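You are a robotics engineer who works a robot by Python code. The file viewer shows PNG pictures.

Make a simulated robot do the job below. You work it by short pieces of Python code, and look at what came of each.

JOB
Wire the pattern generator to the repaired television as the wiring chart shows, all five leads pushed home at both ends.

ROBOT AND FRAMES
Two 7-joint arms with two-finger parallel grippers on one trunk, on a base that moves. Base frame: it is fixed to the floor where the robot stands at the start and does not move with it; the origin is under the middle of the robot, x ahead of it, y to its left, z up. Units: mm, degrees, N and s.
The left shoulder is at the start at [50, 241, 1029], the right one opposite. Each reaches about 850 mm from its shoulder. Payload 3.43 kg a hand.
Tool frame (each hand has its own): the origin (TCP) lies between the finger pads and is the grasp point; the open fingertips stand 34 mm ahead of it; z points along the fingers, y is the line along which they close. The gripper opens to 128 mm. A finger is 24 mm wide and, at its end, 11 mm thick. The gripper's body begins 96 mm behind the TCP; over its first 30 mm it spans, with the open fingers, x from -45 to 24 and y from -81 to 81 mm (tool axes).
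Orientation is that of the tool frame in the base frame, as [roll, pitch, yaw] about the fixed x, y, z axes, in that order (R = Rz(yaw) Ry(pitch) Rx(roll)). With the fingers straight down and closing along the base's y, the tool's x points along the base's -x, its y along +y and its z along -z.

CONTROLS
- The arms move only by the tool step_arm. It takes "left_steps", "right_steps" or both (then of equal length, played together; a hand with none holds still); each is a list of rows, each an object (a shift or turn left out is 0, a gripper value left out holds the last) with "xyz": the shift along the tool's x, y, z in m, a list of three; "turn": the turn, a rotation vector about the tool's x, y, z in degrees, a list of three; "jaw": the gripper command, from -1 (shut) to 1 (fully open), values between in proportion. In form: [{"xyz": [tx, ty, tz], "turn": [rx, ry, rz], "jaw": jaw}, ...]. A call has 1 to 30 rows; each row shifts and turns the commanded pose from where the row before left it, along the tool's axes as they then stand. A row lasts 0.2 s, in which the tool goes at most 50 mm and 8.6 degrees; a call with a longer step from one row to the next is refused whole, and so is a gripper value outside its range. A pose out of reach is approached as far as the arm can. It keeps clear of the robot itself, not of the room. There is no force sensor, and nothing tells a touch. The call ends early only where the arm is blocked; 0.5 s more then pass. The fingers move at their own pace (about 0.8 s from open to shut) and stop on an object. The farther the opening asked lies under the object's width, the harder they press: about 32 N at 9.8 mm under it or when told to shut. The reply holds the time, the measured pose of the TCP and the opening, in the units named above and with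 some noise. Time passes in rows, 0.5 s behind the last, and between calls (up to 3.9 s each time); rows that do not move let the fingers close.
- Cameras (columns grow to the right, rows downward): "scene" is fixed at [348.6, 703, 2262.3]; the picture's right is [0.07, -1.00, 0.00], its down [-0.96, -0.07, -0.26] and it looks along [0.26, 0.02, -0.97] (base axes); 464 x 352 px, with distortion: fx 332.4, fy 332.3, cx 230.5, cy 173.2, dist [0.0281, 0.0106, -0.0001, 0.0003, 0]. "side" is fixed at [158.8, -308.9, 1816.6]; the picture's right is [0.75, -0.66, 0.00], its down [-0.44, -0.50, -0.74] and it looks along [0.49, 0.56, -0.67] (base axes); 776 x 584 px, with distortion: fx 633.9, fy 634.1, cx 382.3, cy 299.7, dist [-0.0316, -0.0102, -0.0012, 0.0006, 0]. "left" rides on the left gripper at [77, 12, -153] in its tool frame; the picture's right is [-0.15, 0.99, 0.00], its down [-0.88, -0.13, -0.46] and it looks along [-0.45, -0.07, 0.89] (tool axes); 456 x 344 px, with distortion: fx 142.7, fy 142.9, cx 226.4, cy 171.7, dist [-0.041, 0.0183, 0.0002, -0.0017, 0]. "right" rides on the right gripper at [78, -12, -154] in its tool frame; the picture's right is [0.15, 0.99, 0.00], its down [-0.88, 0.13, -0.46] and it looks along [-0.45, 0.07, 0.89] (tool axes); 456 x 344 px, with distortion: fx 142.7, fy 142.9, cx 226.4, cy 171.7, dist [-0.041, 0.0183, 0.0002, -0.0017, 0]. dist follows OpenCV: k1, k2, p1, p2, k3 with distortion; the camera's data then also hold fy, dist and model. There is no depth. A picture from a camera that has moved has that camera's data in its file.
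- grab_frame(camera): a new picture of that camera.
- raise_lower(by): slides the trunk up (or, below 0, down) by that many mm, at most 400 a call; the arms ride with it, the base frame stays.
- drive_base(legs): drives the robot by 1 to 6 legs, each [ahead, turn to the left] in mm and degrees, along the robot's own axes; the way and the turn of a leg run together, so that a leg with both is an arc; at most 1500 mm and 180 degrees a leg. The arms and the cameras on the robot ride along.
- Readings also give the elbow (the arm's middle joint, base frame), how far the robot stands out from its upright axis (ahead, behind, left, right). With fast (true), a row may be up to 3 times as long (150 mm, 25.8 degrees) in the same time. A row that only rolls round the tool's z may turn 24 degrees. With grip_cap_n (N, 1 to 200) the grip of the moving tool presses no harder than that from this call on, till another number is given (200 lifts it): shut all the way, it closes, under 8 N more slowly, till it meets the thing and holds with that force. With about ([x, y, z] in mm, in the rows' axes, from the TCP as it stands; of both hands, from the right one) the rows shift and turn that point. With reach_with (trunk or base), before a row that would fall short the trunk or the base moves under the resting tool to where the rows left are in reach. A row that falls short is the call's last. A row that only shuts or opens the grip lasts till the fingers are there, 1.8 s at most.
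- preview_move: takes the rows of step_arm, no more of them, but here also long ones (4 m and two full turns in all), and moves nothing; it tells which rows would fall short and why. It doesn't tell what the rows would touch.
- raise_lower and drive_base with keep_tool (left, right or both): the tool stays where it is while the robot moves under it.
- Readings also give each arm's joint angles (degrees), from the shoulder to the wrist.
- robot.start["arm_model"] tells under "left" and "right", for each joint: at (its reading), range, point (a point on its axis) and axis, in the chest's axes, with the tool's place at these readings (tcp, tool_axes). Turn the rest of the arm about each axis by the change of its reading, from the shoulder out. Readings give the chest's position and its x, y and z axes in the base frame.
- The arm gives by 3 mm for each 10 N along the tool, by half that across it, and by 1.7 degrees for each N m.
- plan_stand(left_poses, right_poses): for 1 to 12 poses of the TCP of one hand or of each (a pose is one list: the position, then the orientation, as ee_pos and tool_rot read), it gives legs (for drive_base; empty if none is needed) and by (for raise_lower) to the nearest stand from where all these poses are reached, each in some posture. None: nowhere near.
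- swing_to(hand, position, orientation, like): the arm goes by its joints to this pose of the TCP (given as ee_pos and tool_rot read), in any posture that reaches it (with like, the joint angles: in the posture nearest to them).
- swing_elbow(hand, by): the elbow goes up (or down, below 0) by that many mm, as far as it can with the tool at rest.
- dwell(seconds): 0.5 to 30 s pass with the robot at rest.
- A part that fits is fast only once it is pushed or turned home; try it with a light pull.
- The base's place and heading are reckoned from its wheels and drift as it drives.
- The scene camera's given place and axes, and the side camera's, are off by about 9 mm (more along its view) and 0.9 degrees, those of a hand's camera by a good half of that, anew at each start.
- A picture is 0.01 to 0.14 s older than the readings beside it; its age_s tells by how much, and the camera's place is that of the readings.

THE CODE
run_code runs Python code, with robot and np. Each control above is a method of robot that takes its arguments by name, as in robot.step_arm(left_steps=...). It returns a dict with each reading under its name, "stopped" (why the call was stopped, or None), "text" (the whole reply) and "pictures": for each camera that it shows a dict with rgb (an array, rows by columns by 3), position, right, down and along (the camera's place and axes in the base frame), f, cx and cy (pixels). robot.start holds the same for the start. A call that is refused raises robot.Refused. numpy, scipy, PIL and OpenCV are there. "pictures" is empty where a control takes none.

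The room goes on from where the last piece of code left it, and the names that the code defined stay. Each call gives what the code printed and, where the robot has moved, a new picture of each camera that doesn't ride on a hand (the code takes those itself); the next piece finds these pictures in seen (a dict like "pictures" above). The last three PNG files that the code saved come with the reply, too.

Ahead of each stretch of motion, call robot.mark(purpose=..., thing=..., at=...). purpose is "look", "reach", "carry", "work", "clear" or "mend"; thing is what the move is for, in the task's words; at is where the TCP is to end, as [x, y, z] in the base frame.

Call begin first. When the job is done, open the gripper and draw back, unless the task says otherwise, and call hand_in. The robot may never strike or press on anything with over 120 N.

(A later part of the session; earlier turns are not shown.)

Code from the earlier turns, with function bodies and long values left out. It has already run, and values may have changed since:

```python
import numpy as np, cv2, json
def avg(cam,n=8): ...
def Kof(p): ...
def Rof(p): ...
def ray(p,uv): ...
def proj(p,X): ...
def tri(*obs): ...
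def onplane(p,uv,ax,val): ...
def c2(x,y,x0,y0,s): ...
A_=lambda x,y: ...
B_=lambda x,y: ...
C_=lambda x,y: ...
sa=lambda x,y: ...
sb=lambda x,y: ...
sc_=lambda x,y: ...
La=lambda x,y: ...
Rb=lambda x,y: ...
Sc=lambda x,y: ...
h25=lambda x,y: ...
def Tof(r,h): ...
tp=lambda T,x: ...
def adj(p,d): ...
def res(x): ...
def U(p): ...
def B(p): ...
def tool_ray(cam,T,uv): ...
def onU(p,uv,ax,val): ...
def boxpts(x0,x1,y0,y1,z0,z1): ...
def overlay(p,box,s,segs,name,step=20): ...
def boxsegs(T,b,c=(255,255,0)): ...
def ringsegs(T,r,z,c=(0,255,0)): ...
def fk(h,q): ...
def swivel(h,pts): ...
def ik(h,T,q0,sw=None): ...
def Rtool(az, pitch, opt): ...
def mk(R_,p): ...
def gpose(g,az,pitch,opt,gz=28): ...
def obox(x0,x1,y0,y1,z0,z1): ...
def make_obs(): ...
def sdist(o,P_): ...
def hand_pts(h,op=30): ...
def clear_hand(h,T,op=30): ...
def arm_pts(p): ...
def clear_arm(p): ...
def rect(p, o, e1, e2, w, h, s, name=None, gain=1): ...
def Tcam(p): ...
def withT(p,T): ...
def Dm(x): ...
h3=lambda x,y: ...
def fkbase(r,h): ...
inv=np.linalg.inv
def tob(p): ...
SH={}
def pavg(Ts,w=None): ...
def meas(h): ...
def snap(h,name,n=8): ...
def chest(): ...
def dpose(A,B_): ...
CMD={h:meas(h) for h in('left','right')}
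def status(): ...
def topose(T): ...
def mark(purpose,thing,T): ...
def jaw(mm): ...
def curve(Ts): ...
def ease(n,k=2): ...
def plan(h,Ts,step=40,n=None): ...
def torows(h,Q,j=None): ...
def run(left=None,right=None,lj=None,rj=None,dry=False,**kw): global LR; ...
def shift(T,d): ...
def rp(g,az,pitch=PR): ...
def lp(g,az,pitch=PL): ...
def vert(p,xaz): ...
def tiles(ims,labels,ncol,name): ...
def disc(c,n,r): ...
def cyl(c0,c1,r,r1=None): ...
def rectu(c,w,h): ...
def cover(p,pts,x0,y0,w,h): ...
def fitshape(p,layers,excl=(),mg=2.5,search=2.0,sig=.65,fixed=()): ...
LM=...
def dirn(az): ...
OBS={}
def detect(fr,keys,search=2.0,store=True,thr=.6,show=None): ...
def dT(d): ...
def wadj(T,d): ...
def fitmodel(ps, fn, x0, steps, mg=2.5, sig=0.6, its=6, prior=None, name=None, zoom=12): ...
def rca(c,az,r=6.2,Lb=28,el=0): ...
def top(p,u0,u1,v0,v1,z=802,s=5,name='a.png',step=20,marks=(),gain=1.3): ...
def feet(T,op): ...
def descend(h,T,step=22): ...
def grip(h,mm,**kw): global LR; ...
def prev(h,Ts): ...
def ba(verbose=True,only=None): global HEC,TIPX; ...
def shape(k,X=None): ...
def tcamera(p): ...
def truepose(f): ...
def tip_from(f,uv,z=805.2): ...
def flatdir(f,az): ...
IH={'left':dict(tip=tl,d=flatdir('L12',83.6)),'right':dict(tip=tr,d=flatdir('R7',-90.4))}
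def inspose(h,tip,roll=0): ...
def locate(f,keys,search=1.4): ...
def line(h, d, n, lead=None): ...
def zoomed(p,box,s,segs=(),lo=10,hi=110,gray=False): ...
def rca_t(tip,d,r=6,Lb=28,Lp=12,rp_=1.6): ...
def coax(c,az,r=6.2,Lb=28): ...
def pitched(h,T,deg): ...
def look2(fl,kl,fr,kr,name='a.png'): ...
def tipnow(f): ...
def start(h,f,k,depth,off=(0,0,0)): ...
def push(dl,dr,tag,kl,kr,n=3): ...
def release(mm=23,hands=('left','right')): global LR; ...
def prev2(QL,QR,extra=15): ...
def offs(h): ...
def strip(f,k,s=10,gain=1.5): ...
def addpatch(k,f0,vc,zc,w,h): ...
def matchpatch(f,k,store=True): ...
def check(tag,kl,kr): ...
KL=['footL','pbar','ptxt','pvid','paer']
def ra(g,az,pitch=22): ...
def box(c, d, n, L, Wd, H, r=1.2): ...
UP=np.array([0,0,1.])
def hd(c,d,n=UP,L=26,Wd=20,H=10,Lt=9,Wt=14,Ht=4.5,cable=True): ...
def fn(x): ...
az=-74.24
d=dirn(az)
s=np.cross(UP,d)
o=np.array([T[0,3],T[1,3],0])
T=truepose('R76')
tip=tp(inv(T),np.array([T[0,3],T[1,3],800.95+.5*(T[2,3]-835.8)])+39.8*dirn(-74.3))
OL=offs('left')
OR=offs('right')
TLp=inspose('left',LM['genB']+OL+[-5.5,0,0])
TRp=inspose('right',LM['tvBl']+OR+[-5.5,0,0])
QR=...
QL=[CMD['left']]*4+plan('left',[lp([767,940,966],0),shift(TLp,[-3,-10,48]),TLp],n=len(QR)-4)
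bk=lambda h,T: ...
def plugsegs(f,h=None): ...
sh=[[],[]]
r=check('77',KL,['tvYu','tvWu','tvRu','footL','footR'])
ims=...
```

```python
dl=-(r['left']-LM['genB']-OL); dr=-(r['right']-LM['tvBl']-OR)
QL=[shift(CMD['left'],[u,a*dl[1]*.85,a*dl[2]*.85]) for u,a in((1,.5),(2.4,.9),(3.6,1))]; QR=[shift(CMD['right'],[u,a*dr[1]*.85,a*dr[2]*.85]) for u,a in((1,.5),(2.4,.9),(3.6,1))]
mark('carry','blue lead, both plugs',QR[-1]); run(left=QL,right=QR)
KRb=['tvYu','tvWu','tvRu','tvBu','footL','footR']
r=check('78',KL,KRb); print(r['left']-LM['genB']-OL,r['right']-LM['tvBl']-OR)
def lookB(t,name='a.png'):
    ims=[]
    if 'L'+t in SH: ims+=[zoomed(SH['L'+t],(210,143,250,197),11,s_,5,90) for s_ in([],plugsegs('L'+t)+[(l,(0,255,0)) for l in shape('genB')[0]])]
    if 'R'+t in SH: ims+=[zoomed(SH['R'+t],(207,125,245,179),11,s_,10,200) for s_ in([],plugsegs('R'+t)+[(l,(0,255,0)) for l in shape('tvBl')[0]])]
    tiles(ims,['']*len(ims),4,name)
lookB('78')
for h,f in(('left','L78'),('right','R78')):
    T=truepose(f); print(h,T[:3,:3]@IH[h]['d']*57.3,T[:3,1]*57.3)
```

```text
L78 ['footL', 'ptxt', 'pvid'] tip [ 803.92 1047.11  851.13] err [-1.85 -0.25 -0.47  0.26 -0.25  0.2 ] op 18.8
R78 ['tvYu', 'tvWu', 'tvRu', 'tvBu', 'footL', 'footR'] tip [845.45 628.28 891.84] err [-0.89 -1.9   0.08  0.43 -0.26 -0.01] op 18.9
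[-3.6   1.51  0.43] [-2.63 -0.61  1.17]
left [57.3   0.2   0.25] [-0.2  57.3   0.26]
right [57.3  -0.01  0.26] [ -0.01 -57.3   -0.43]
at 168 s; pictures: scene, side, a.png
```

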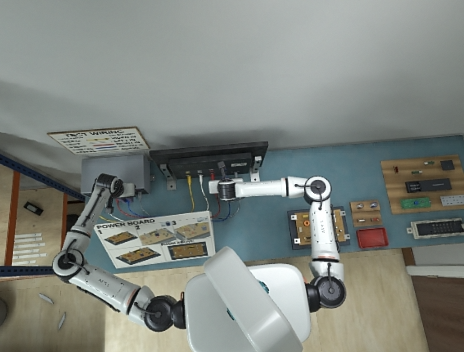

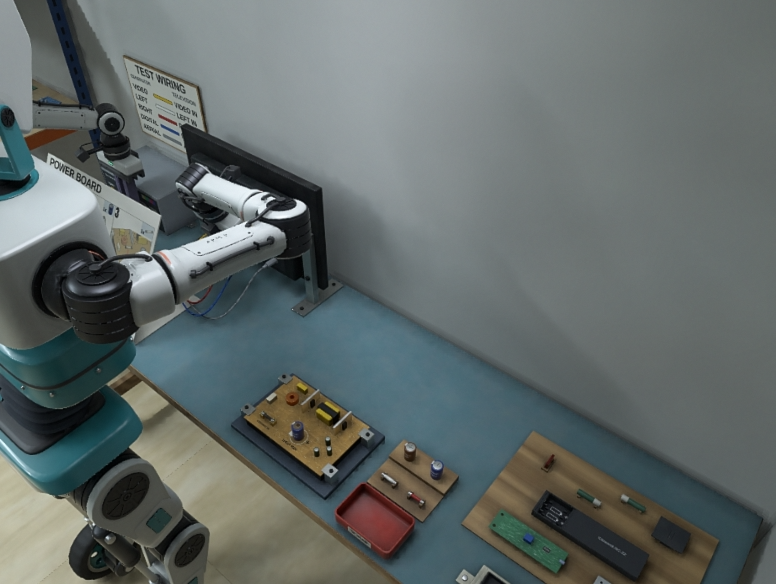

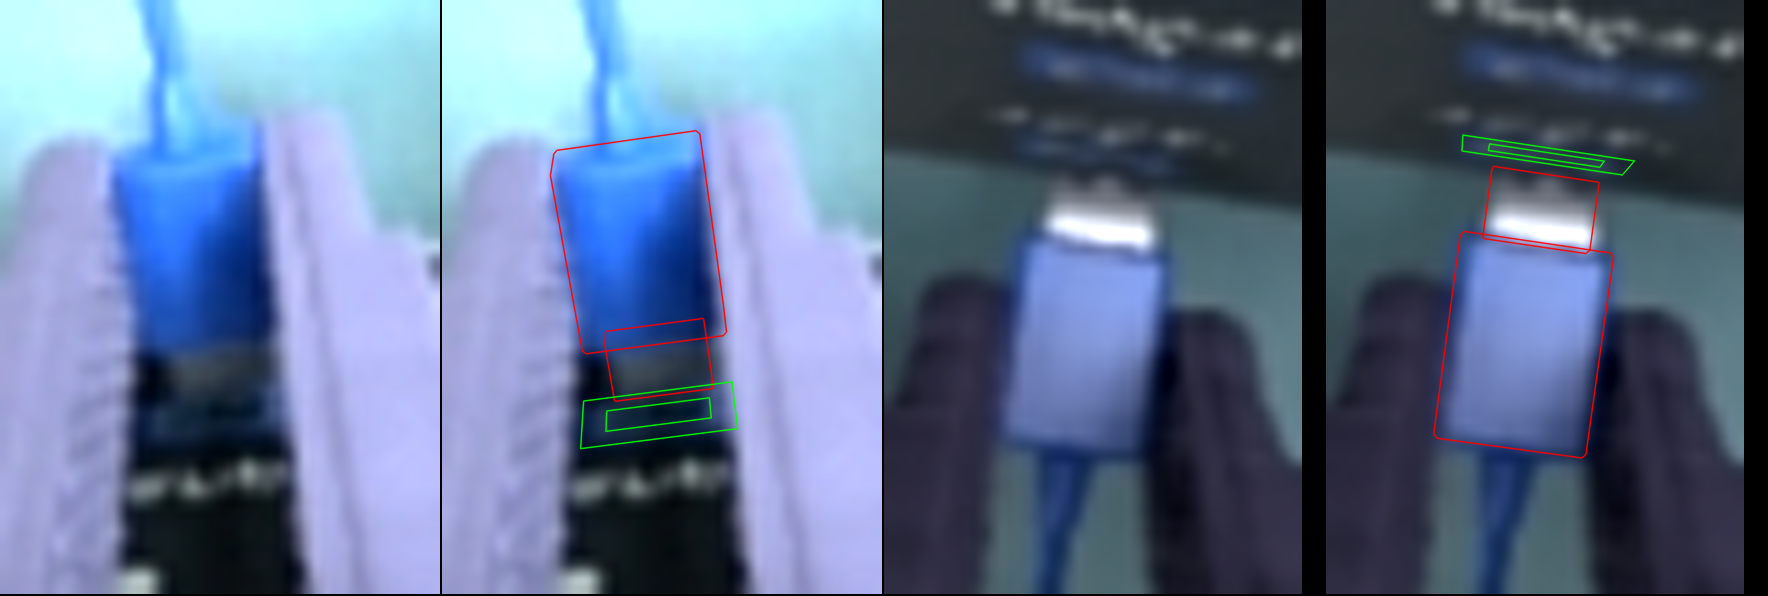

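```python
r=check('79',KL,KRb); print(r['left']-LM['genB']-OL,r['right']-LM['tvBl']-OR)
for f in SH:
    if f[0] in 'LR' and 'cmd' in SH[f] and int(''.join(c for c in f if c.isdigit()))>=13: print(f,np.round(SH[f]['cmd'][:3,3],1),dpose(SH[f]['cmd'],truepose(f))[:3])
```

```text
L79 ['footL', 'ptxt', 'pvid'] tip [ 803.92 1047.1   851.12] err [-1.84 -0.27 -0.48  0.26 -0.25  0.2 ] op 18.8
R79 ['tvYu', 'tvWu', 'tvRu', 'tvBu', 'footL', 'footR'] tip [845.46 628.26 891.83] err [-0.87 -1.92  0.07  0.43 -0.26 -0.01] op 18.9
[-3.6   1.51  0.41] [-2.61 -0.63  1.14]
L13 [769.  966.3 984.2] [-0.75 -0.66 -0.45]
R13 [732.8 477.2 977.9] [ 0.2  -1.47  0.17]
L14 [ 765.  1128.   895.5] [-1.96 -1.26 -0.88]
R14 [759.3 612.  927.5] [-0.29 -1.44  0.07]
L15 [ 773.  1141.9  880.8] [-0.23 -1.12 -0.24]
L16 [ 780.  1142.4  880.3] [-6.34 -0.97  0.7 ]
L16b [ 780.  1142.4  880.3] [-6.95 -1.06  0.23]
L17 [ 772.  1142.4  880.3] [ 0.1 -1.2 -1. ]
L18 [ 777.5 1142.6  883.6] [-1.33 -1.24 -0.95]
L19 [ 788.  1142.6  883.6] [-5.36 -0.97 -0.43]
L20 [ 791.  1142.6  883.6] [-4.25 -1.04 -0.37]
L21 [ 793.  1142.6  883.6] [-6.23 -1.08 -0.4 ]
L22 [ 785.  1142.6  883.6] [ 1.22 -0.96 -0.92]
R23 [801.3 730.3 924.1] [-1.07 -1.01  0.58]
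L23 [769.  985.  992.5] [-1.47 -2.84  0.18]
R24 [809.3 729.9 923.6] [-1.58 -0.81  0.81]
R25 [824.3 729.9 922.4] [-6.54 -0.86  1.85]
L25 [769.  985.  992.5] [-2.   -1.75  0.22]
R26 [816.8 729.9 923.9] [ 0.64 -0.8  -0.1 ]
R27 [756.   23.2 879.5] [ 0.63 -1.34 -2.43]
R28 [755.1  24.5 833.5] [ 0.02 -0.91  2.39]
R29 [755.1  24.5 833.5] [-0.45 -0.65  2.62]
L30 [738.1 506.  912.5] [-1.42 -1.97 -0.54]
R30 [ 653.5  -56.5 1089.5] [ 0.44 -1.54 -0.56]
L31 [740.7 500.5 831.8] [1.94 0.67 1.66]
L32 [740.7 500.5 831.8] [0.27 0.52 2.02]
L33 [777.8 999.1 882.7] [-3.28  1.22  0.46]
R33 [805.8 580.1 923.9] [-1.39 -0.34 -0.57]
L34 [777.8 999.1 882.7] [-3.26  1.24  0.43]
R34 [805.8 580.1 923.9] [-1.4  -0.38 -0.49]
L35 [789.1 996.1 881.7] [-4.53  0.77  0.62]
R35 [815.  579.2 924.6] [-1.91  0.15 -0.71]
L36 [794.1 996.1 881.7] [-7.39  0.87  0.29]
R36 [820.  579.2 924.3] [-5.05 -0.33 -0.16]
L37 [801.4 996.1 881.7] [-10.45   0.86   1.03]
R37 [827.6 579.2 923.7] [-7.14 -0.08  0.54]
L38 [792.6 996.1 881.7] [-2.31  0.93  0.25]
R38 [820.  579.2 924.6] [ 0.05 -0.24 -0.44]
R39 [791.   27.7 877.5] [-0.42 -0.65 -1.17]
L39 [769.  935.  992.5] [-1.4  -2.12  1.78]
R40 [791.   28.7 833.5] [ 1.45 -0.46  2.23]
R41 [791.   28.7 833.5] [1.12 0.22 1.64]
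L42 [760.2 500.9 912.5] [ 0.13 -2.95  0.34]
R42 [ 623.2  -53.5 1089.5] [ 2.04 -1.55  0.09]
L43 [764.1 485.1 831.8] [-0.49 -1.15  1.88]
L44 [764.1 485.1 831.8] [-0.26 -1.33  1.7 ]
L45 [ 768.2 1190.4  883.6] [-1.11 -1.52  1.07]
R45 [800.7 774.9 924.1] [0.46 0.33 0.83]
L46 [ 777.3 1190.4  881.8] [-3.11 -2.12  0.11]
R46 [807.5 773.6 923.1] [-1.46  0.43  0.78]
L47 [ 780.3 1191.   882.8] [-4.57 -1.87 -0.46]
R47 [810.5 773.3 923.1] [-2.43  0.84  1.11]
L48 [ 792.9 1191.   882.8] [-7.54 -1.66 -0.09]
R48 [824.1 773.3 921.9] [-7.08  0.87  1.73]
L49 [ 784.7 1191.   882.8] [ 0.08 -2.08 -0.87]
R49 [826.6 773.6 921.9] [-8.46  0.28  2.73]
R50 [816.2 773.6 923.3] [1.5  0.4  0.77]
R51 [816.9 144.2 877.5] [ 0.56  1.25 -1.16]
L51 [769.  960.  995.5] [-2.   -0.64  0.74]
R52 [816.9 142.5 833.5] [ 0.28 -0.15  3.25]
R53 [816.9 142.5 833.5] [0.55 1.25 2.83]
L54 [760.3 500.9 912.5] [-0.54  1.03  1.36]
R54 [ 620.2  -49.5 1089.5] [-0.05  1.09  0.23]
L55 [765.2 492.7 831.5] [-0.04  0.02  1.85]
L56 [765.2 492.7 831.5] [ 0.42 -0.9   1.94]
L57 [ 770.5 1094.1  882.3] [ 1.25 -1.02 -1.64]
R57 [801.5 679.8 924. ] [ 0.37 -0.57  0.66]
L58 [ 777.6 1094.2  884. ] [-4.09 -0.43  0.81]
R58 [810.2 679.6 923.7] [-1.52 -0.83  1.03]
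L59 [ 771.3 1093.7  882.4] [-1.44 -0.43  0.13]
L60 [ 778.6 1093.6  882.2] [-3.77 -0.23 -0.24]
L61 [ 782.1 1093.6  882.6] [-3.97 -0.24 -1.12]
L62 [ 794.3 1093.6  881.8] [-7.18 -0.41  0.42]
R62 [827.  679.6 921.9] [-7.85 -0.6   2.7 ]
L63 [ 795.5 1093.6  881.8] [-8.37 -0.35  0.47]
R63 [828.6 679.6 921.9] [-9.41 -0.45  2.67]
L64 [ 785.8 1093.6  882.1] [ 0.74 -0.38 -0.53]
R64 [817.6 679.6 923.9] [ 1.17 -0.43 -0.21]
L65 [ 785.8 1093.6  882.1] [-2.2  -0.29 -1.77]
R65 [817.6 679.6 923.9] [-0.43 -0.1   0.72]
R66 [886.  399.8 900.1] [-0.69  0.28 -0.01]
L66 [769.  960.  995.5] [-1.92 -0.9  -1.31]
R67 [887.  430.3 836.5] [-0.73  0.48  1.07]
R68 [887.  430.3 836.5] [0.51 0.04 1.21]
R69 [741.2 495.3 836.4] [ 1.01 -1.45  1.45]
R70 [741.2 495.3 836.4] [ 0.68  0.56 -0.37]
L71 [742.1 501.  899.5] [ 0.19 -0.22 -0.8 ]
L72 [743.3 496.3 831.8] [-0.6   0.41  3.03]
L73 [743.3 496.3 831.8] [-0.2  -0.5   2.53]
L74 [ 767.   770.1 1013.5] [-3.04  0.11 -2.21]
R74 [833.5 168.5 929.5] [-0.89 -1.28 -0.31]
R75 [809.3 222.7 833.8] [-0.1  -0.95  1.73]
R76 [809.3 222.7 833.8] [-0.74 -1.06  2.18]
L77 [ 775.9 1045.3  883.6] [-1.66 -2.09 -1.05]
R77 [802.8 629.4 925.6] [-1.38 -1.47 -1.22]
L78 [ 779.5 1046.8  884.4] [-1.85 -0.26 -0.47]
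R78 [806.4 630.4 926.5] [-0.88 -1.91  0.08]
L79 [ 779.5 1046.8  884.4] [-1.84 -0.27 -0.48]
R79 [806.4 630.4 926.5] [-0.87 -1.92  0.07]
at 168 s; pictures: none, as the robot has not moved
```

```python
QL=[shift(CMD['left'],d) for d in([.5,-.9,-.25],[1.5,-1.3,-.35])]; QR=[shift(CMD['right'],d) for d in([.2,.4,-.7],[.8,.55,-1.0])]
run(left=QL,right=QR)
r=check('80',KL,KRb); print(r['left']-LM['genB']-OL,r['right']-LM['tvBl']-OR); lookB('80')
```

```text
L80 ['footL', 'ptxt', 'pvid'] tip [ 805.38 1046.36  851.27] err [-1.89  0.27  0.01  0.25 -0.26  0.27] op 18.8
R80 ['tvYu', 'tvWu', 'tvRu', 'tvBu', 'footL', 'footR'] tip [845.31 629.35 891.59] err [-1.79 -1.36  0.86  0.42 -0.21 -0.04] op 18.9
[-2.14  0.78  0.56] [-2.76  0.46  0.88]
at 168 s; pictures: scene, side, a.png
```

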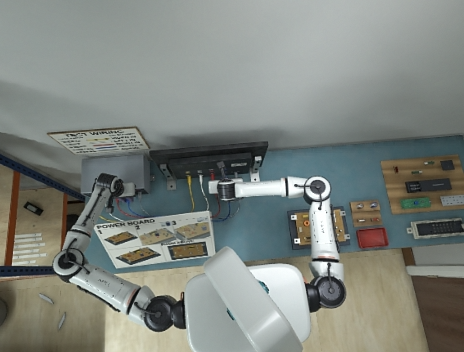

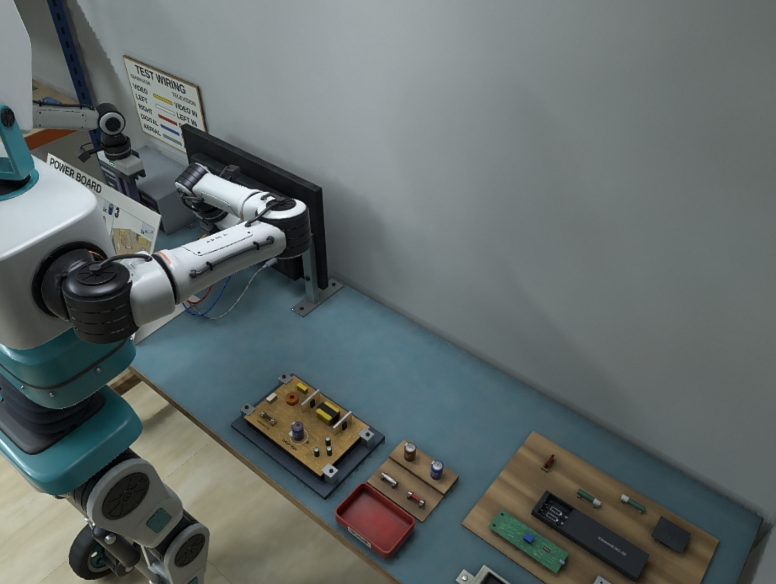

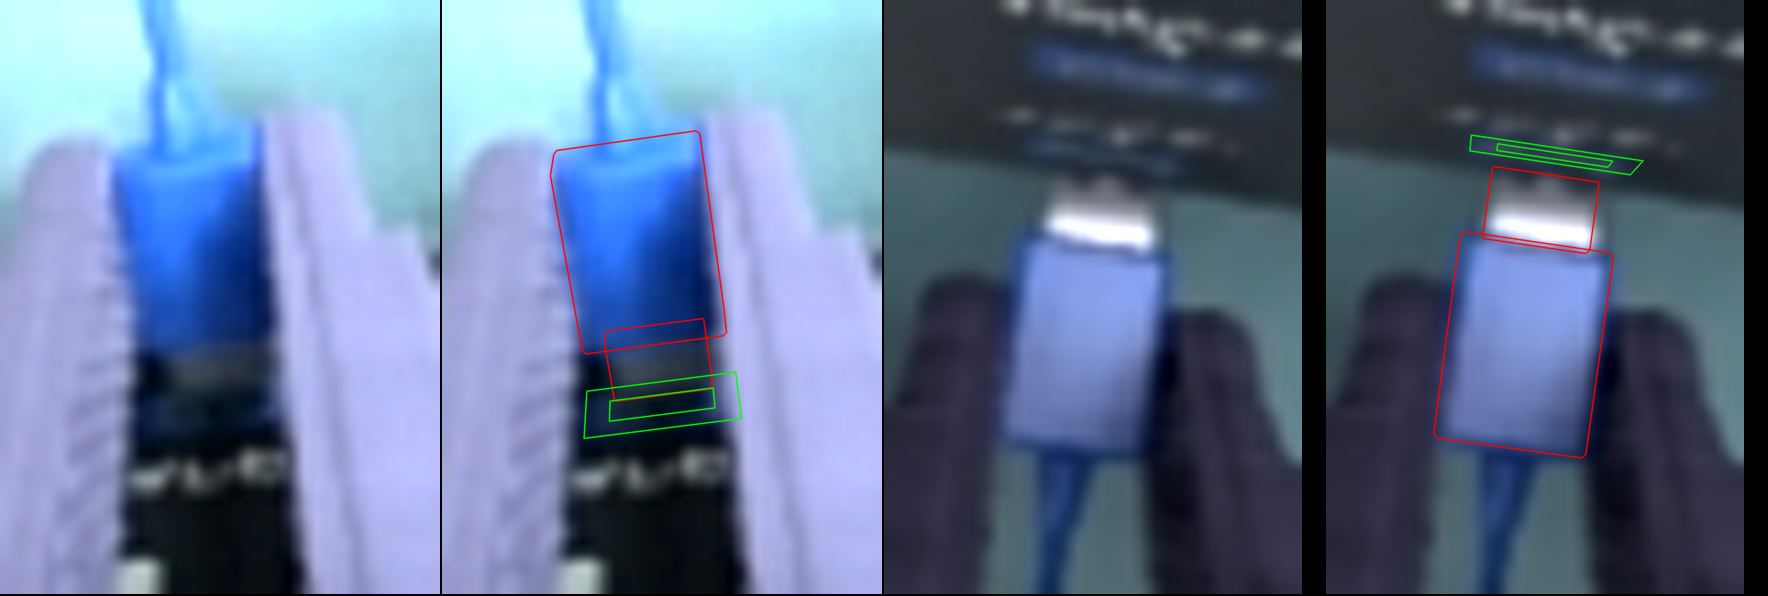

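```python
QL=[shift(CMD['left'],[u,-.75*a,-.55*a]) for u,a in((.3,.8),(1,1),(2.2,1),(3.8,1),(5.4,1))]; QR=[shift(CMD['right'],[u,-.4*a,-.85*a]) for u,a in((.4,.8),(1.4,1),(2.8,1),(4.4,1),(6,1))]
mark('work','blue lead, both plugs',QR[-1]); run(left=QL,right=QR)
r=check('81',KL,KRb); print(r['left']-LM['genB']-OL,r['right']-LM['tvBl']-OR); lookB('81')
```

```text
L81 ['footL', 'ptxt', 'pvid'] tip [ 809.09 1044.93  850.52] err [-3.49 -0.46 -0.12  0.39 -0.1   0.2 ] op 18.8
R81 ['tvYu', 'tvWu', 'tvRu', 'tvBu', 'footL', 'footR'] tip [849.59 629.15 890.05] err [-3.29 -1.1   0.43  0.38  0.16 -0.08] op 18.9
[ 1.56 -0.65 -0.16] [ 1.53  0.25 -0.64]
at 170 s; pictures: scene, side, a.png
```

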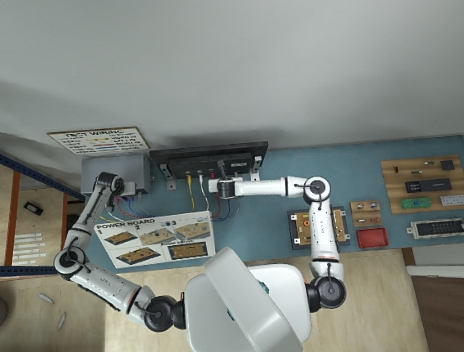

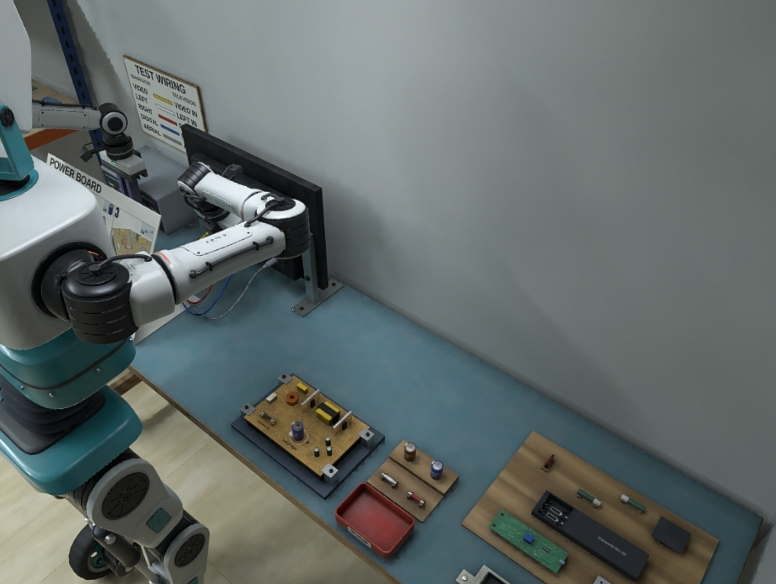

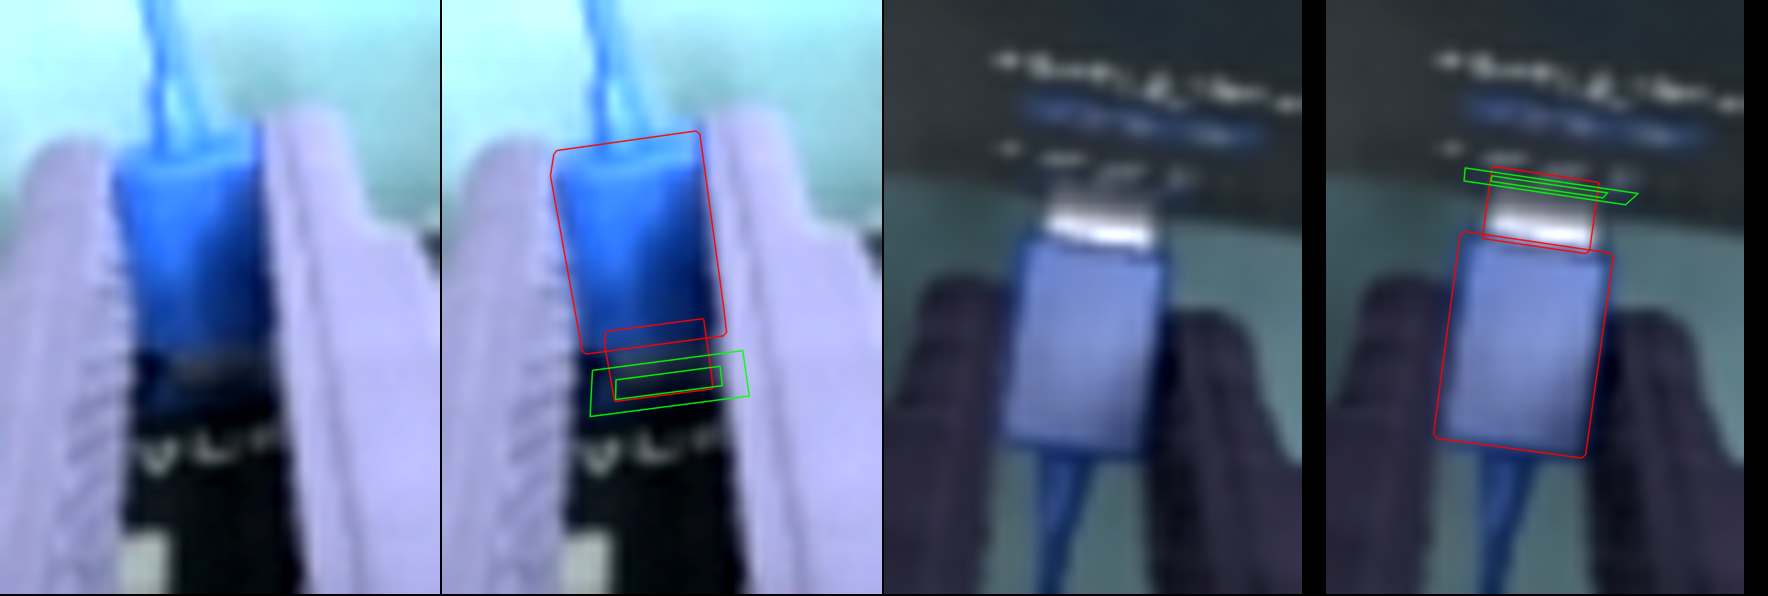

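```python
QL=line('left',[3.6,.2,0],3); QR=line('right',[3.6,0,0],3)
run(left=QL,right=QR)
r=check('82',KL,KRb); print(r['left']-LM['genB']-OL,r['right']-LM['tvBl']-OR); lookB('82')
```

```text
L82 ['footL', 'ptxt', 'pvid'] tip [ 809.85 1044.76  850.22] err [-6.09 -0.73 -0.22  0.05  0.31  0.41] op 18.8
R82 ['tvYu', 'tvWu', 'tvRu', 'tvBu', 'footL', 'footR'] tip [850.42 629.31 890.6 ] err [-5.79 -1.    1.29  0.33  0.6   0.04] op 18.9
[ 2.31 -0.79 -0.45] [ 2.35  0.41 -0.11]
at 170 s; pictures: scene, side, a.png
```

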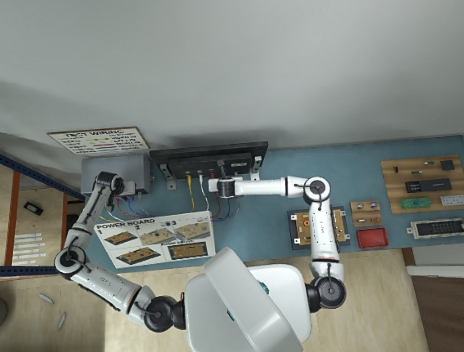

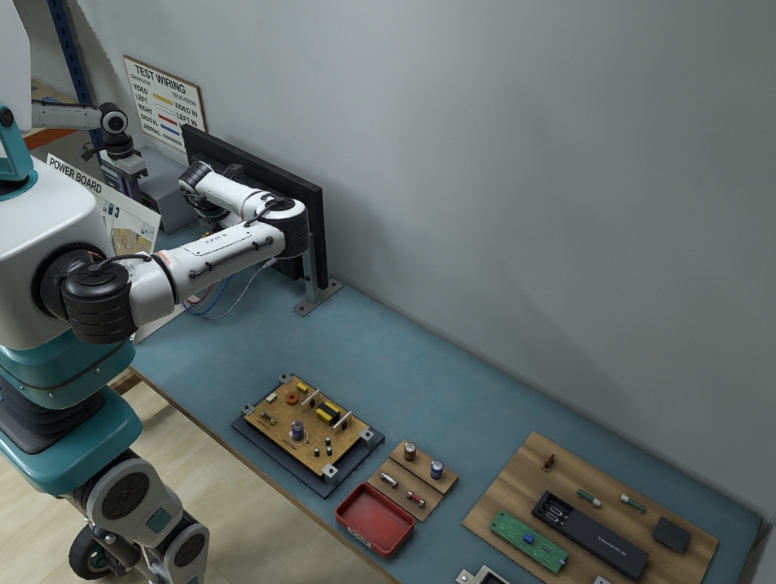

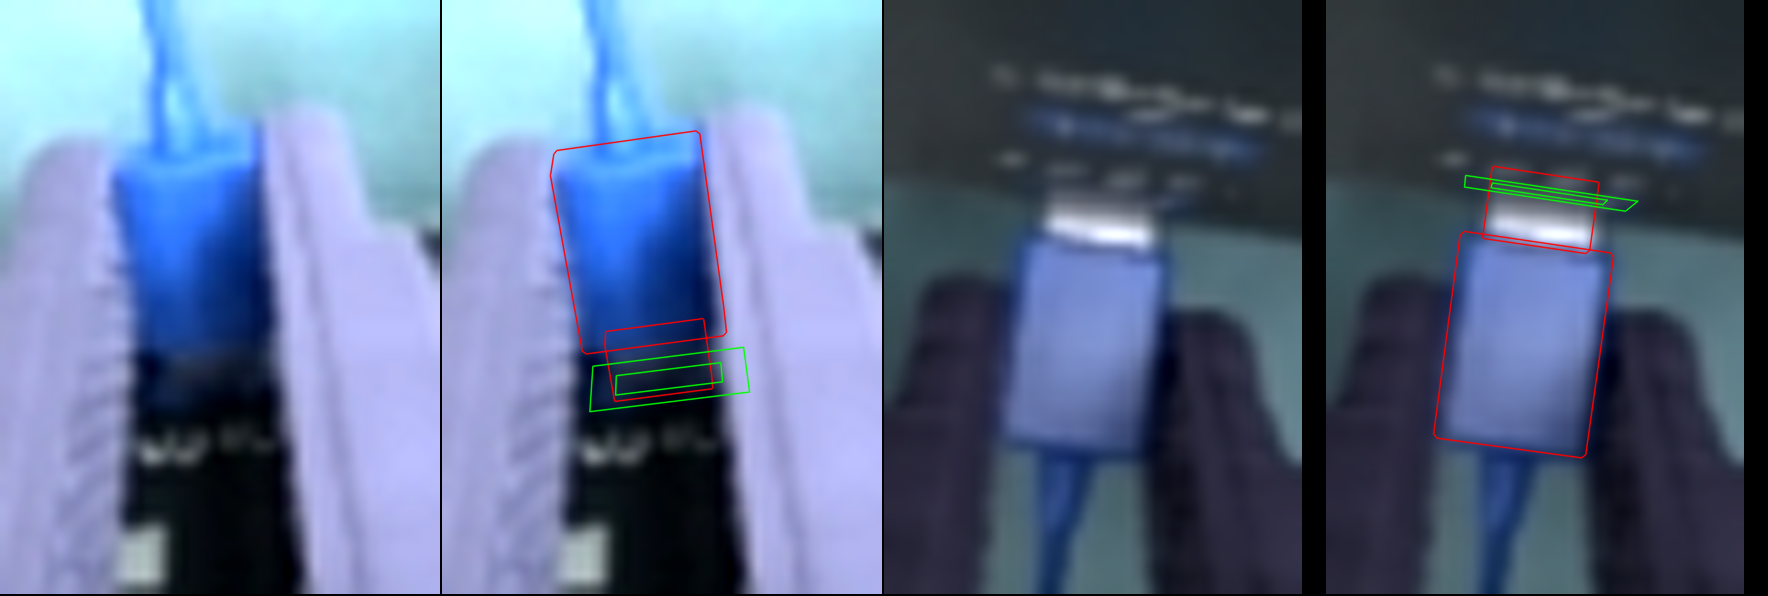

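```python
QL=line('left',[3,0,0],3); QR=line('right',[3,0,-.4],3)
run(left=QL,right=QR)
r=check('83',KL,KRb); print(r['left']-LM['genB']-OL,r['right']-LM['tvBl']-OR); lookB('83')
```

```text
L83 ['footL', 'ptxt', 'pvid'] tip [ 811.96 1045.25  850.41] err [-6.79 -0.29  0.11  0.1   0.64  0.47] op 18.8
R83 ['tvYu', 'tvWu', 'tvRu', 'tvBu', 'footL', 'footR'] tip [851.78 628.68 890.62] err [-7.39 -1.42  1.76  0.1   0.68 -0.06] op 18.9
[ 4.41 -0.29 -0.25] [ 3.7  -0.2  -0.11]
at 171 s; pictures: scene, side, a.png
```

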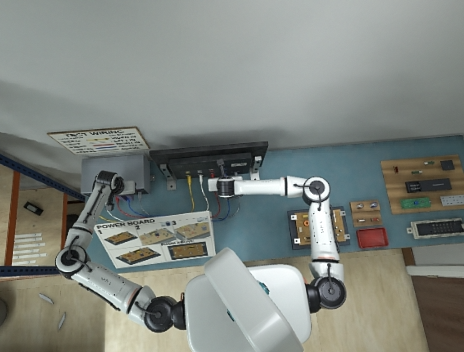

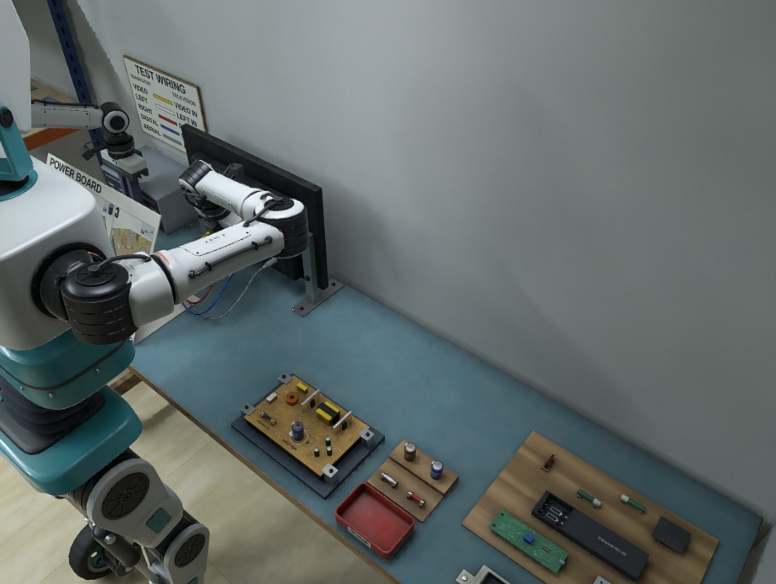

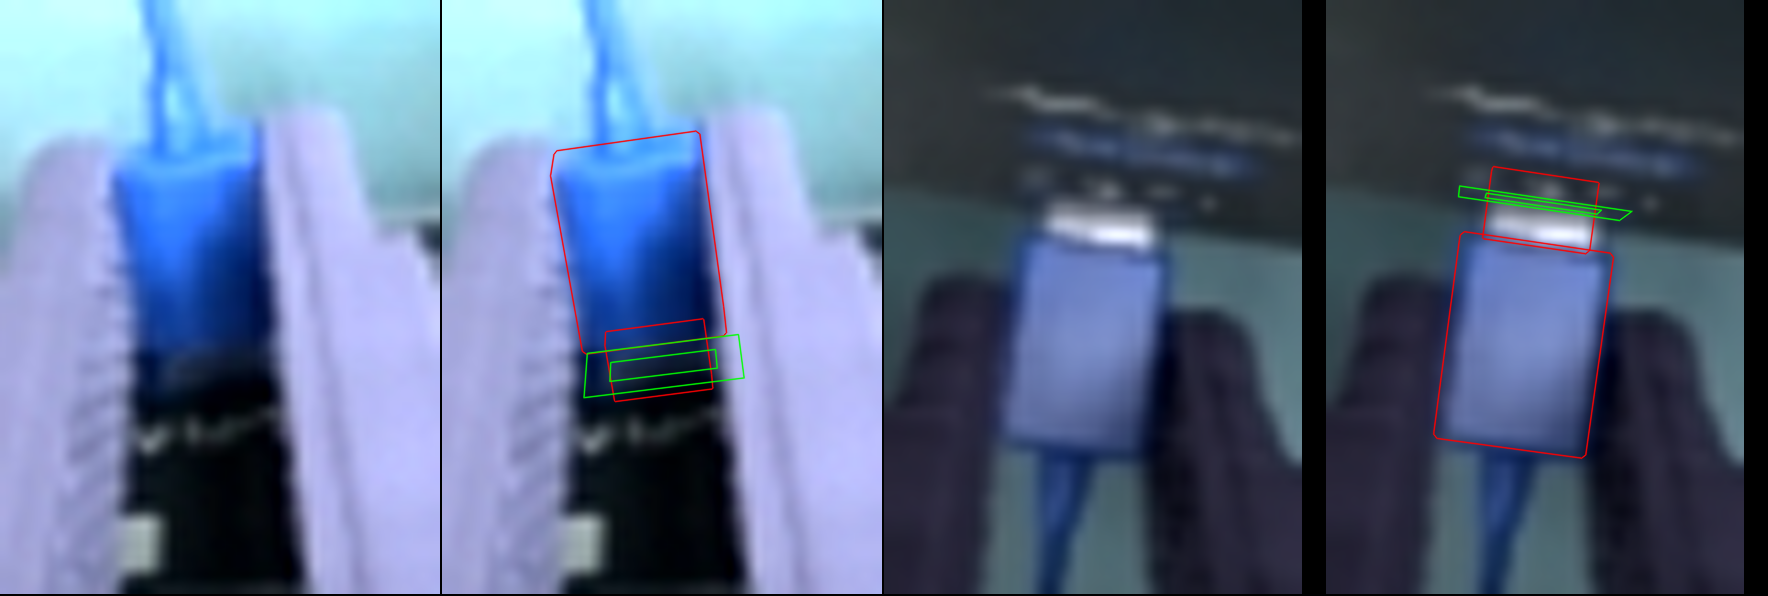

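```python
QL=line('left',[6.8,0,0],5); QR=line('right',[7.4,0,-.4],5)
mark('work','blue lead, both plugs pressed home',QR[-1]); run(left=QL,right=QR)
r=check('84',KL,['tvYu','tvWu','tvRu','footL','footR']); print(r['left']-LM['genB']-OL,r['right']-LM['tvBl']-OR); lookB('84')
```

```text
L84 ['footL', 'ptxt', 'pvid'] tip [ 816.7  1045.52  850.11] err [-8.62  0.22 -0.02 -0.12  1.03  0.22] op 18.8
R84 ['tvYu', 'tvWu', 'footL', 'footR'] tip [856.71 629.2  889.82] err [-9.72 -0.99  1.51  0.11  0.89  0.06] op 18.9
[ 9.15 -0.01 -0.52] [ 8.63  0.31 -0.88]
at 173 s; pictures: scene, side, a.png
```

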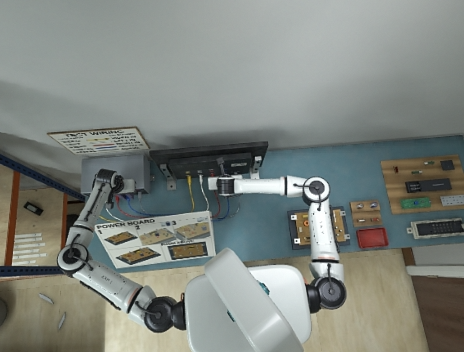

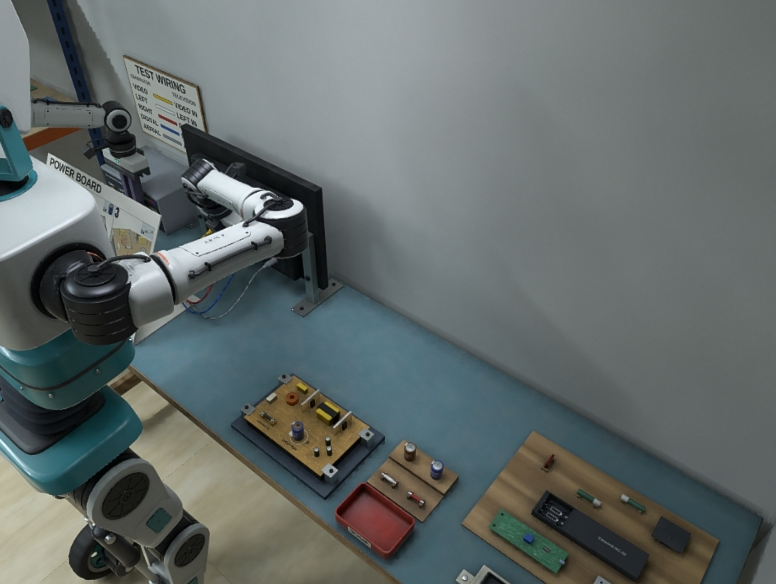

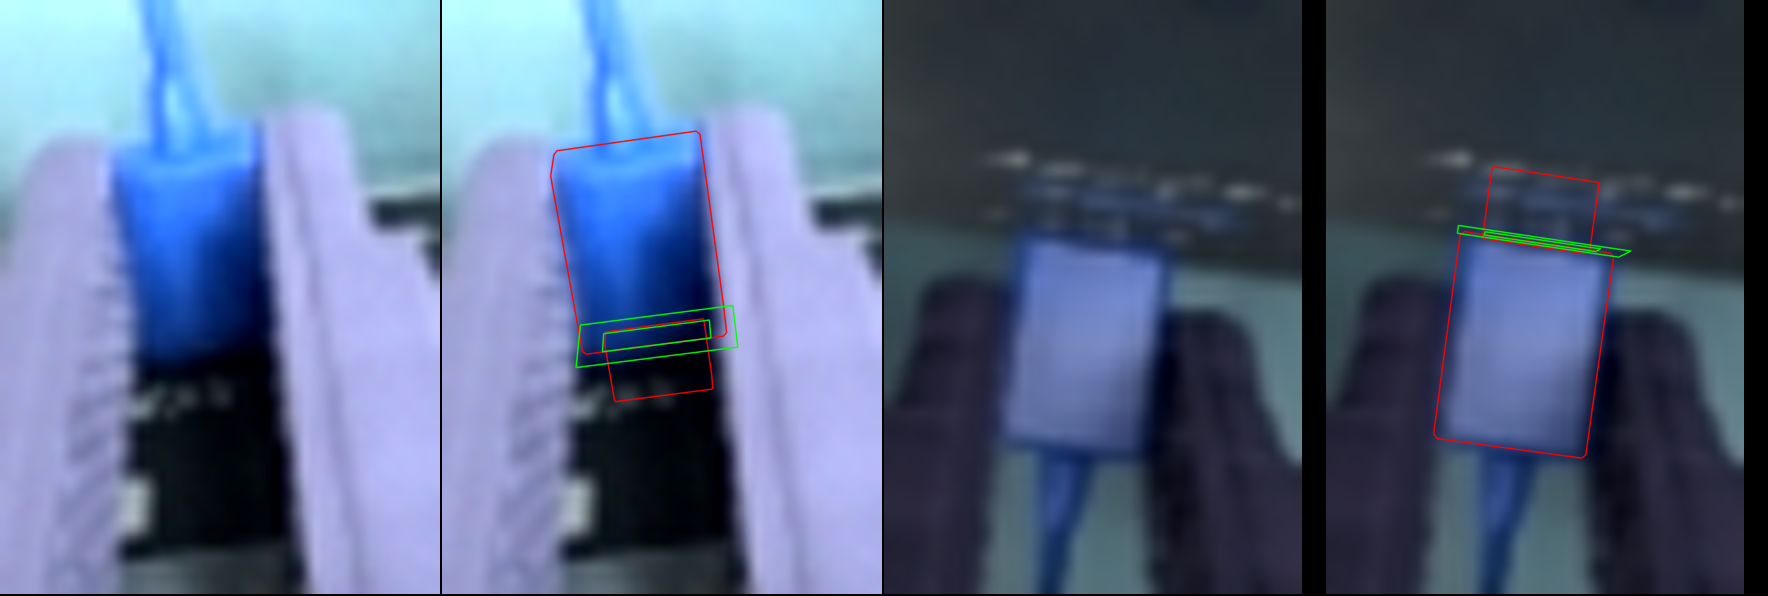

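```python
QL=line('left',[1.7,0,0],2); QR=line('right',[1.5,0,0],2)
run(left=QL,right=QR)
r=check('85',KL,['tvYu','tvWu','footL','footR']); print(r['left']-LM['genB']-OL,r['right']-LM['tvBl']-OR); lookB('85')
print(dpose(SH['L84']['T'],SH['L85']['T']),dpose(SH['R84']['T'],SH['R85']['T']))
```

```text
L85 ['footL', 'ptxt', 'pvid'] tip [ 816.59 1045.43  850.07] err [-10.37   0.17   0.    -0.11   1.15   0.11] op 18.8
R85 ['tvYu', 'tvWu', 'footL', 'footR'] tip [856.88 628.99 889.9 ] err [-11.01  -1.24   1.63   0.09   0.95   0.14] op 18.9
[ 9.03 -0.1  -0.54] [ 8.79  0.08 -0.78]
[-0.31  0.21  0.16  0.03  0.13 -0.13] [ 0.87 -0.13  0.32 -0.01  0.04  0.05]
at 173 s; pictures: scene, side, a.png
```

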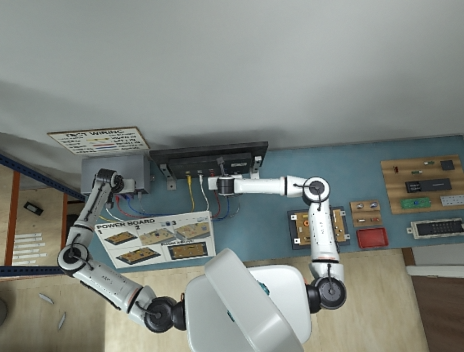

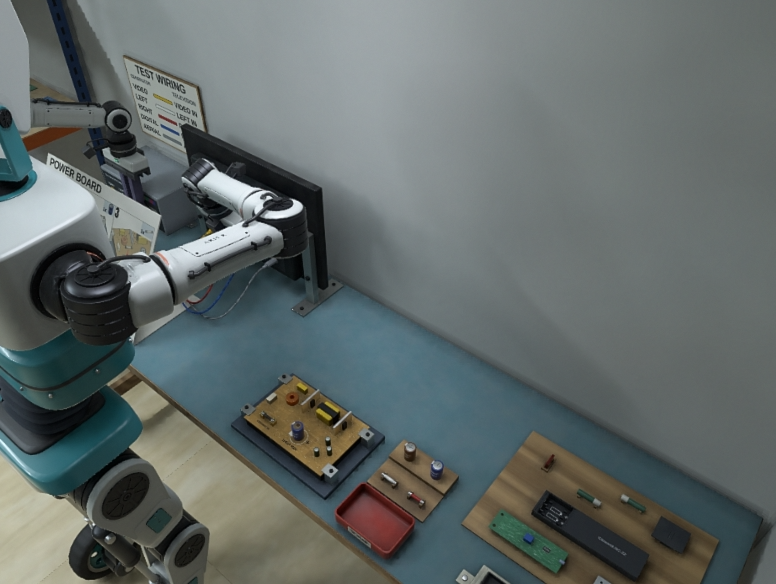

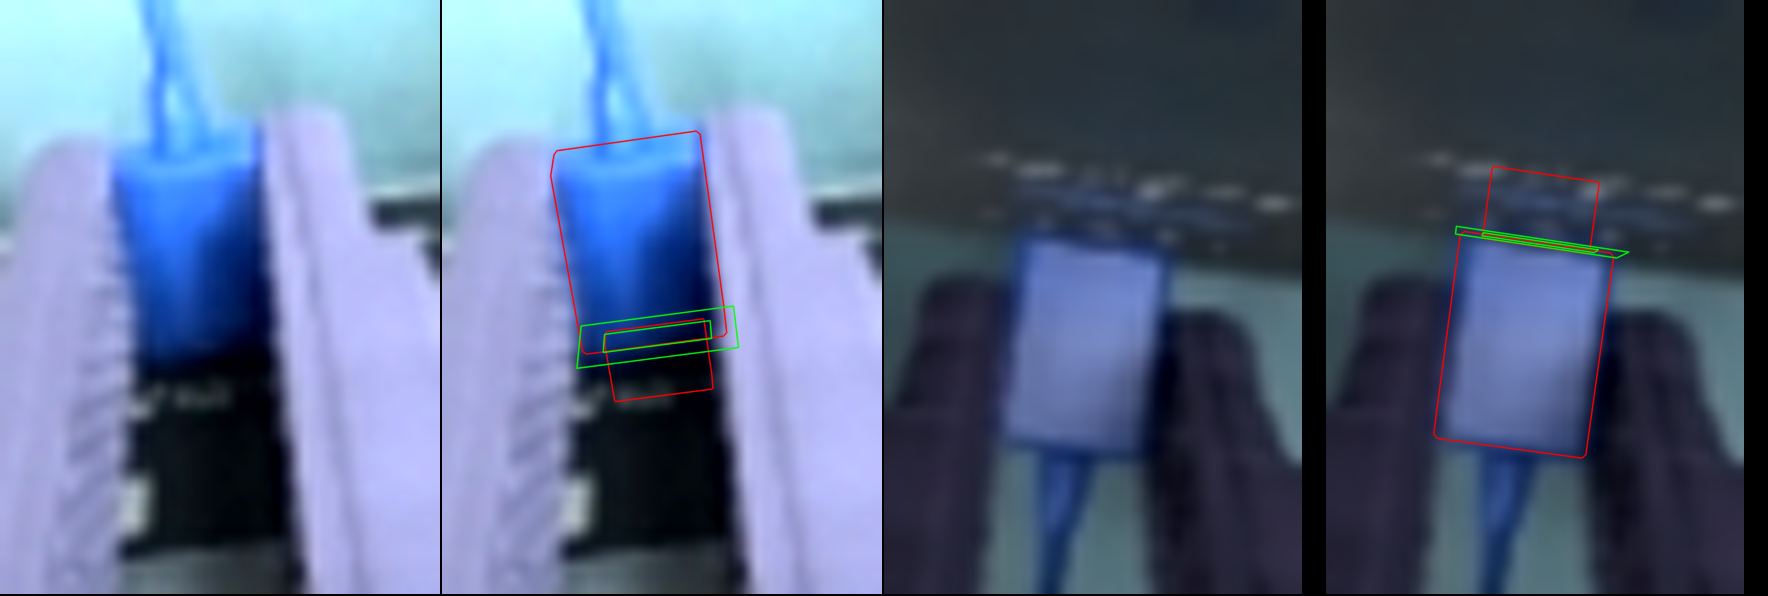

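```python
QL=line('left',[-11.6,0,0],4); QR=line('right',[-12.3,-.3,1.4],4)
mark('work','blue lead, light pull on both plugs',QR[-1]); run(left=QL,right=QR)
r=check('86',KL,['tvYu','tvWu','footL','footR']); print(r['left']-LM['genB']-OL,r['right']-LM['tvBl']-OR); lookB('86')
```

```text
L86 ['footL', 'ptxt', 'pvid'] tip [ 816.86 1045.41  850.34] err [ 0.71  0.11 -0.35 -0.17 -0.22  0.27] op 18.8
R86 ['tvYu', 'tvWu', 'footL', 'footR'] tip [856.91 629.27 889.99] err [ 0.69 -0.92 -0.38  0.54 -0.07  0.11] op 18.9
[ 9.3  -0.12 -0.28] [ 8.81  0.35 -0.7 ]
at 174 s; pictures: scene, side, a.png
```

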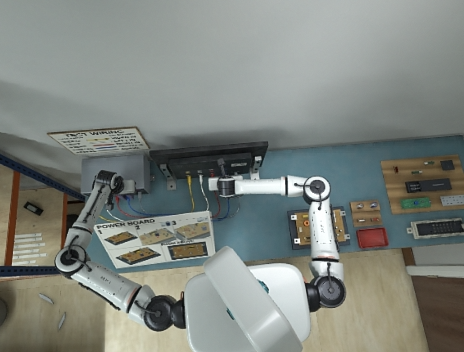

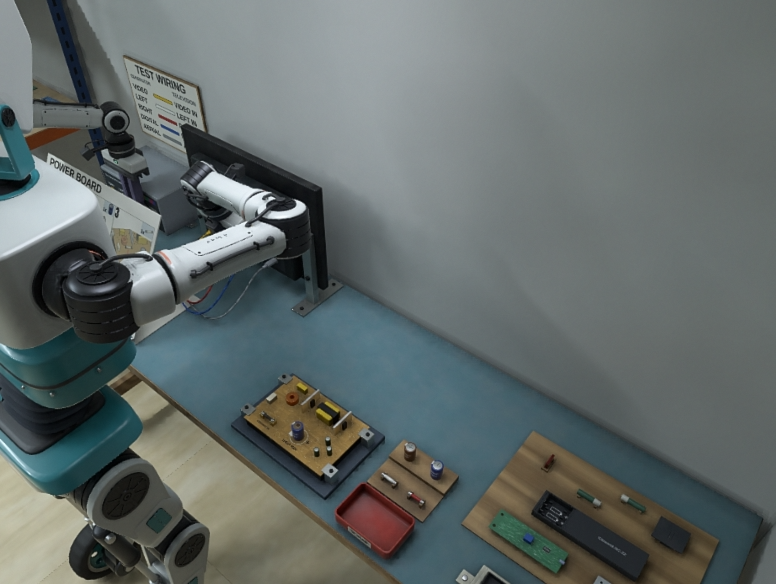

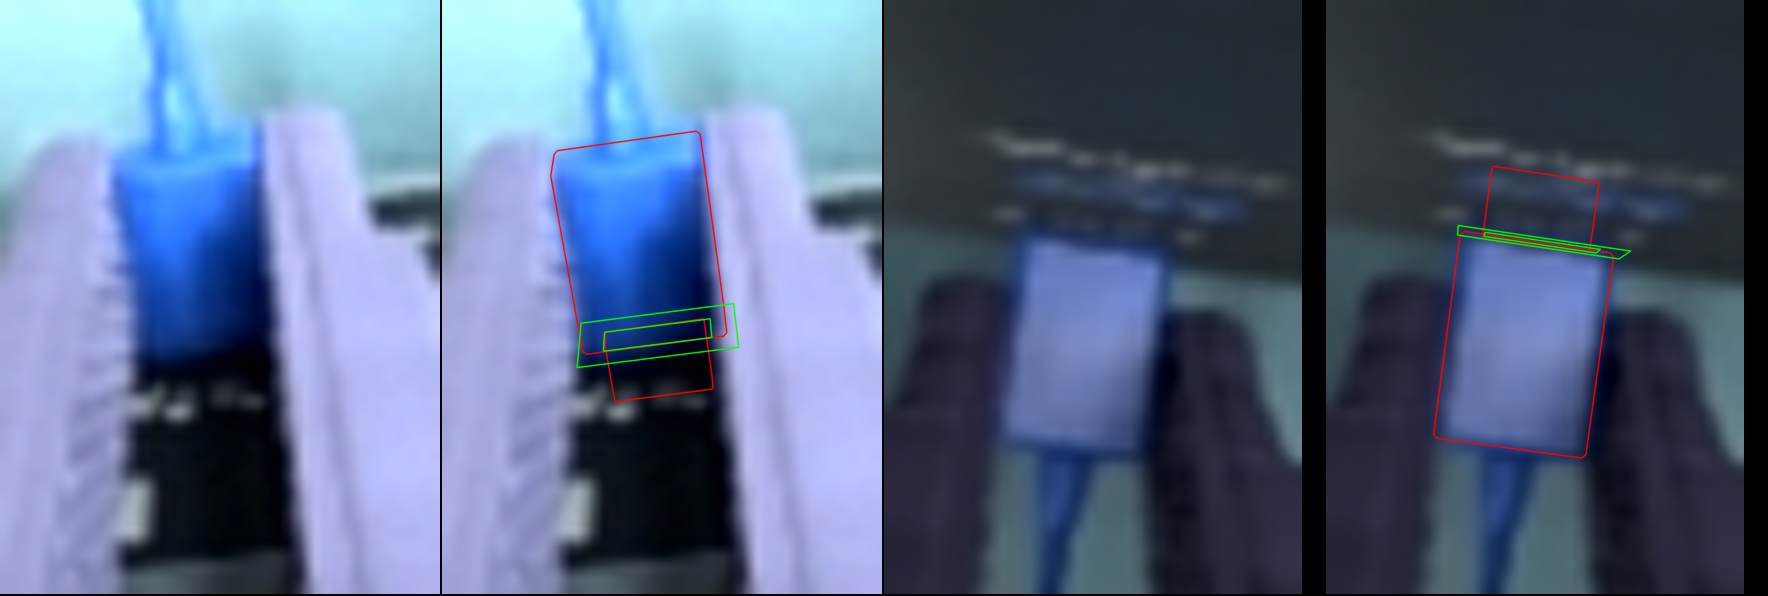

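```python
Lup=shift(CMD['left'],[-8,0,50]); Rup=shift(CMD['right'],[-16,-4,46])
LE=lp([768,1060,1000],0); RE=rp([765,440,990],-20)
mark('clear','blue lead',RE); release(33)
snap('left','L87',12); snap('right','R87',12)
QR=plan('right',[Rup,rp([775,560,965],-6),RE],step=32); QL=plan('left',[Lup,LE],n=len(QR))
print([clear_hand('right',T,33 if i<5 else 70)[0] for i,T in enumerate(QR)],[clear_hand('left',T,33 if i<7 else 70)[0] for i,T in enumerate(QL)])
print(robot.preview_move(left_steps=torows('left',QL),right_steps=torows('right',QR))['text'][:200])
ims=[strip('R87',k) for k in('tvYl','tvWl','tvRl','tvBl','tvA')]+[strip('L87',k) for k in('genY','genW','genR','genB','genA')]
tiles(ims,['']*10,5,'a.png')
```

```text
[11, 17, 29, 44, 55, 54, 55, 55, 60, 65] [7, 9, 12, 16, 22, 36, 53, 70, 82, 88]
every row is in reach
at 175 s; pictures: scene, side, a.png
```

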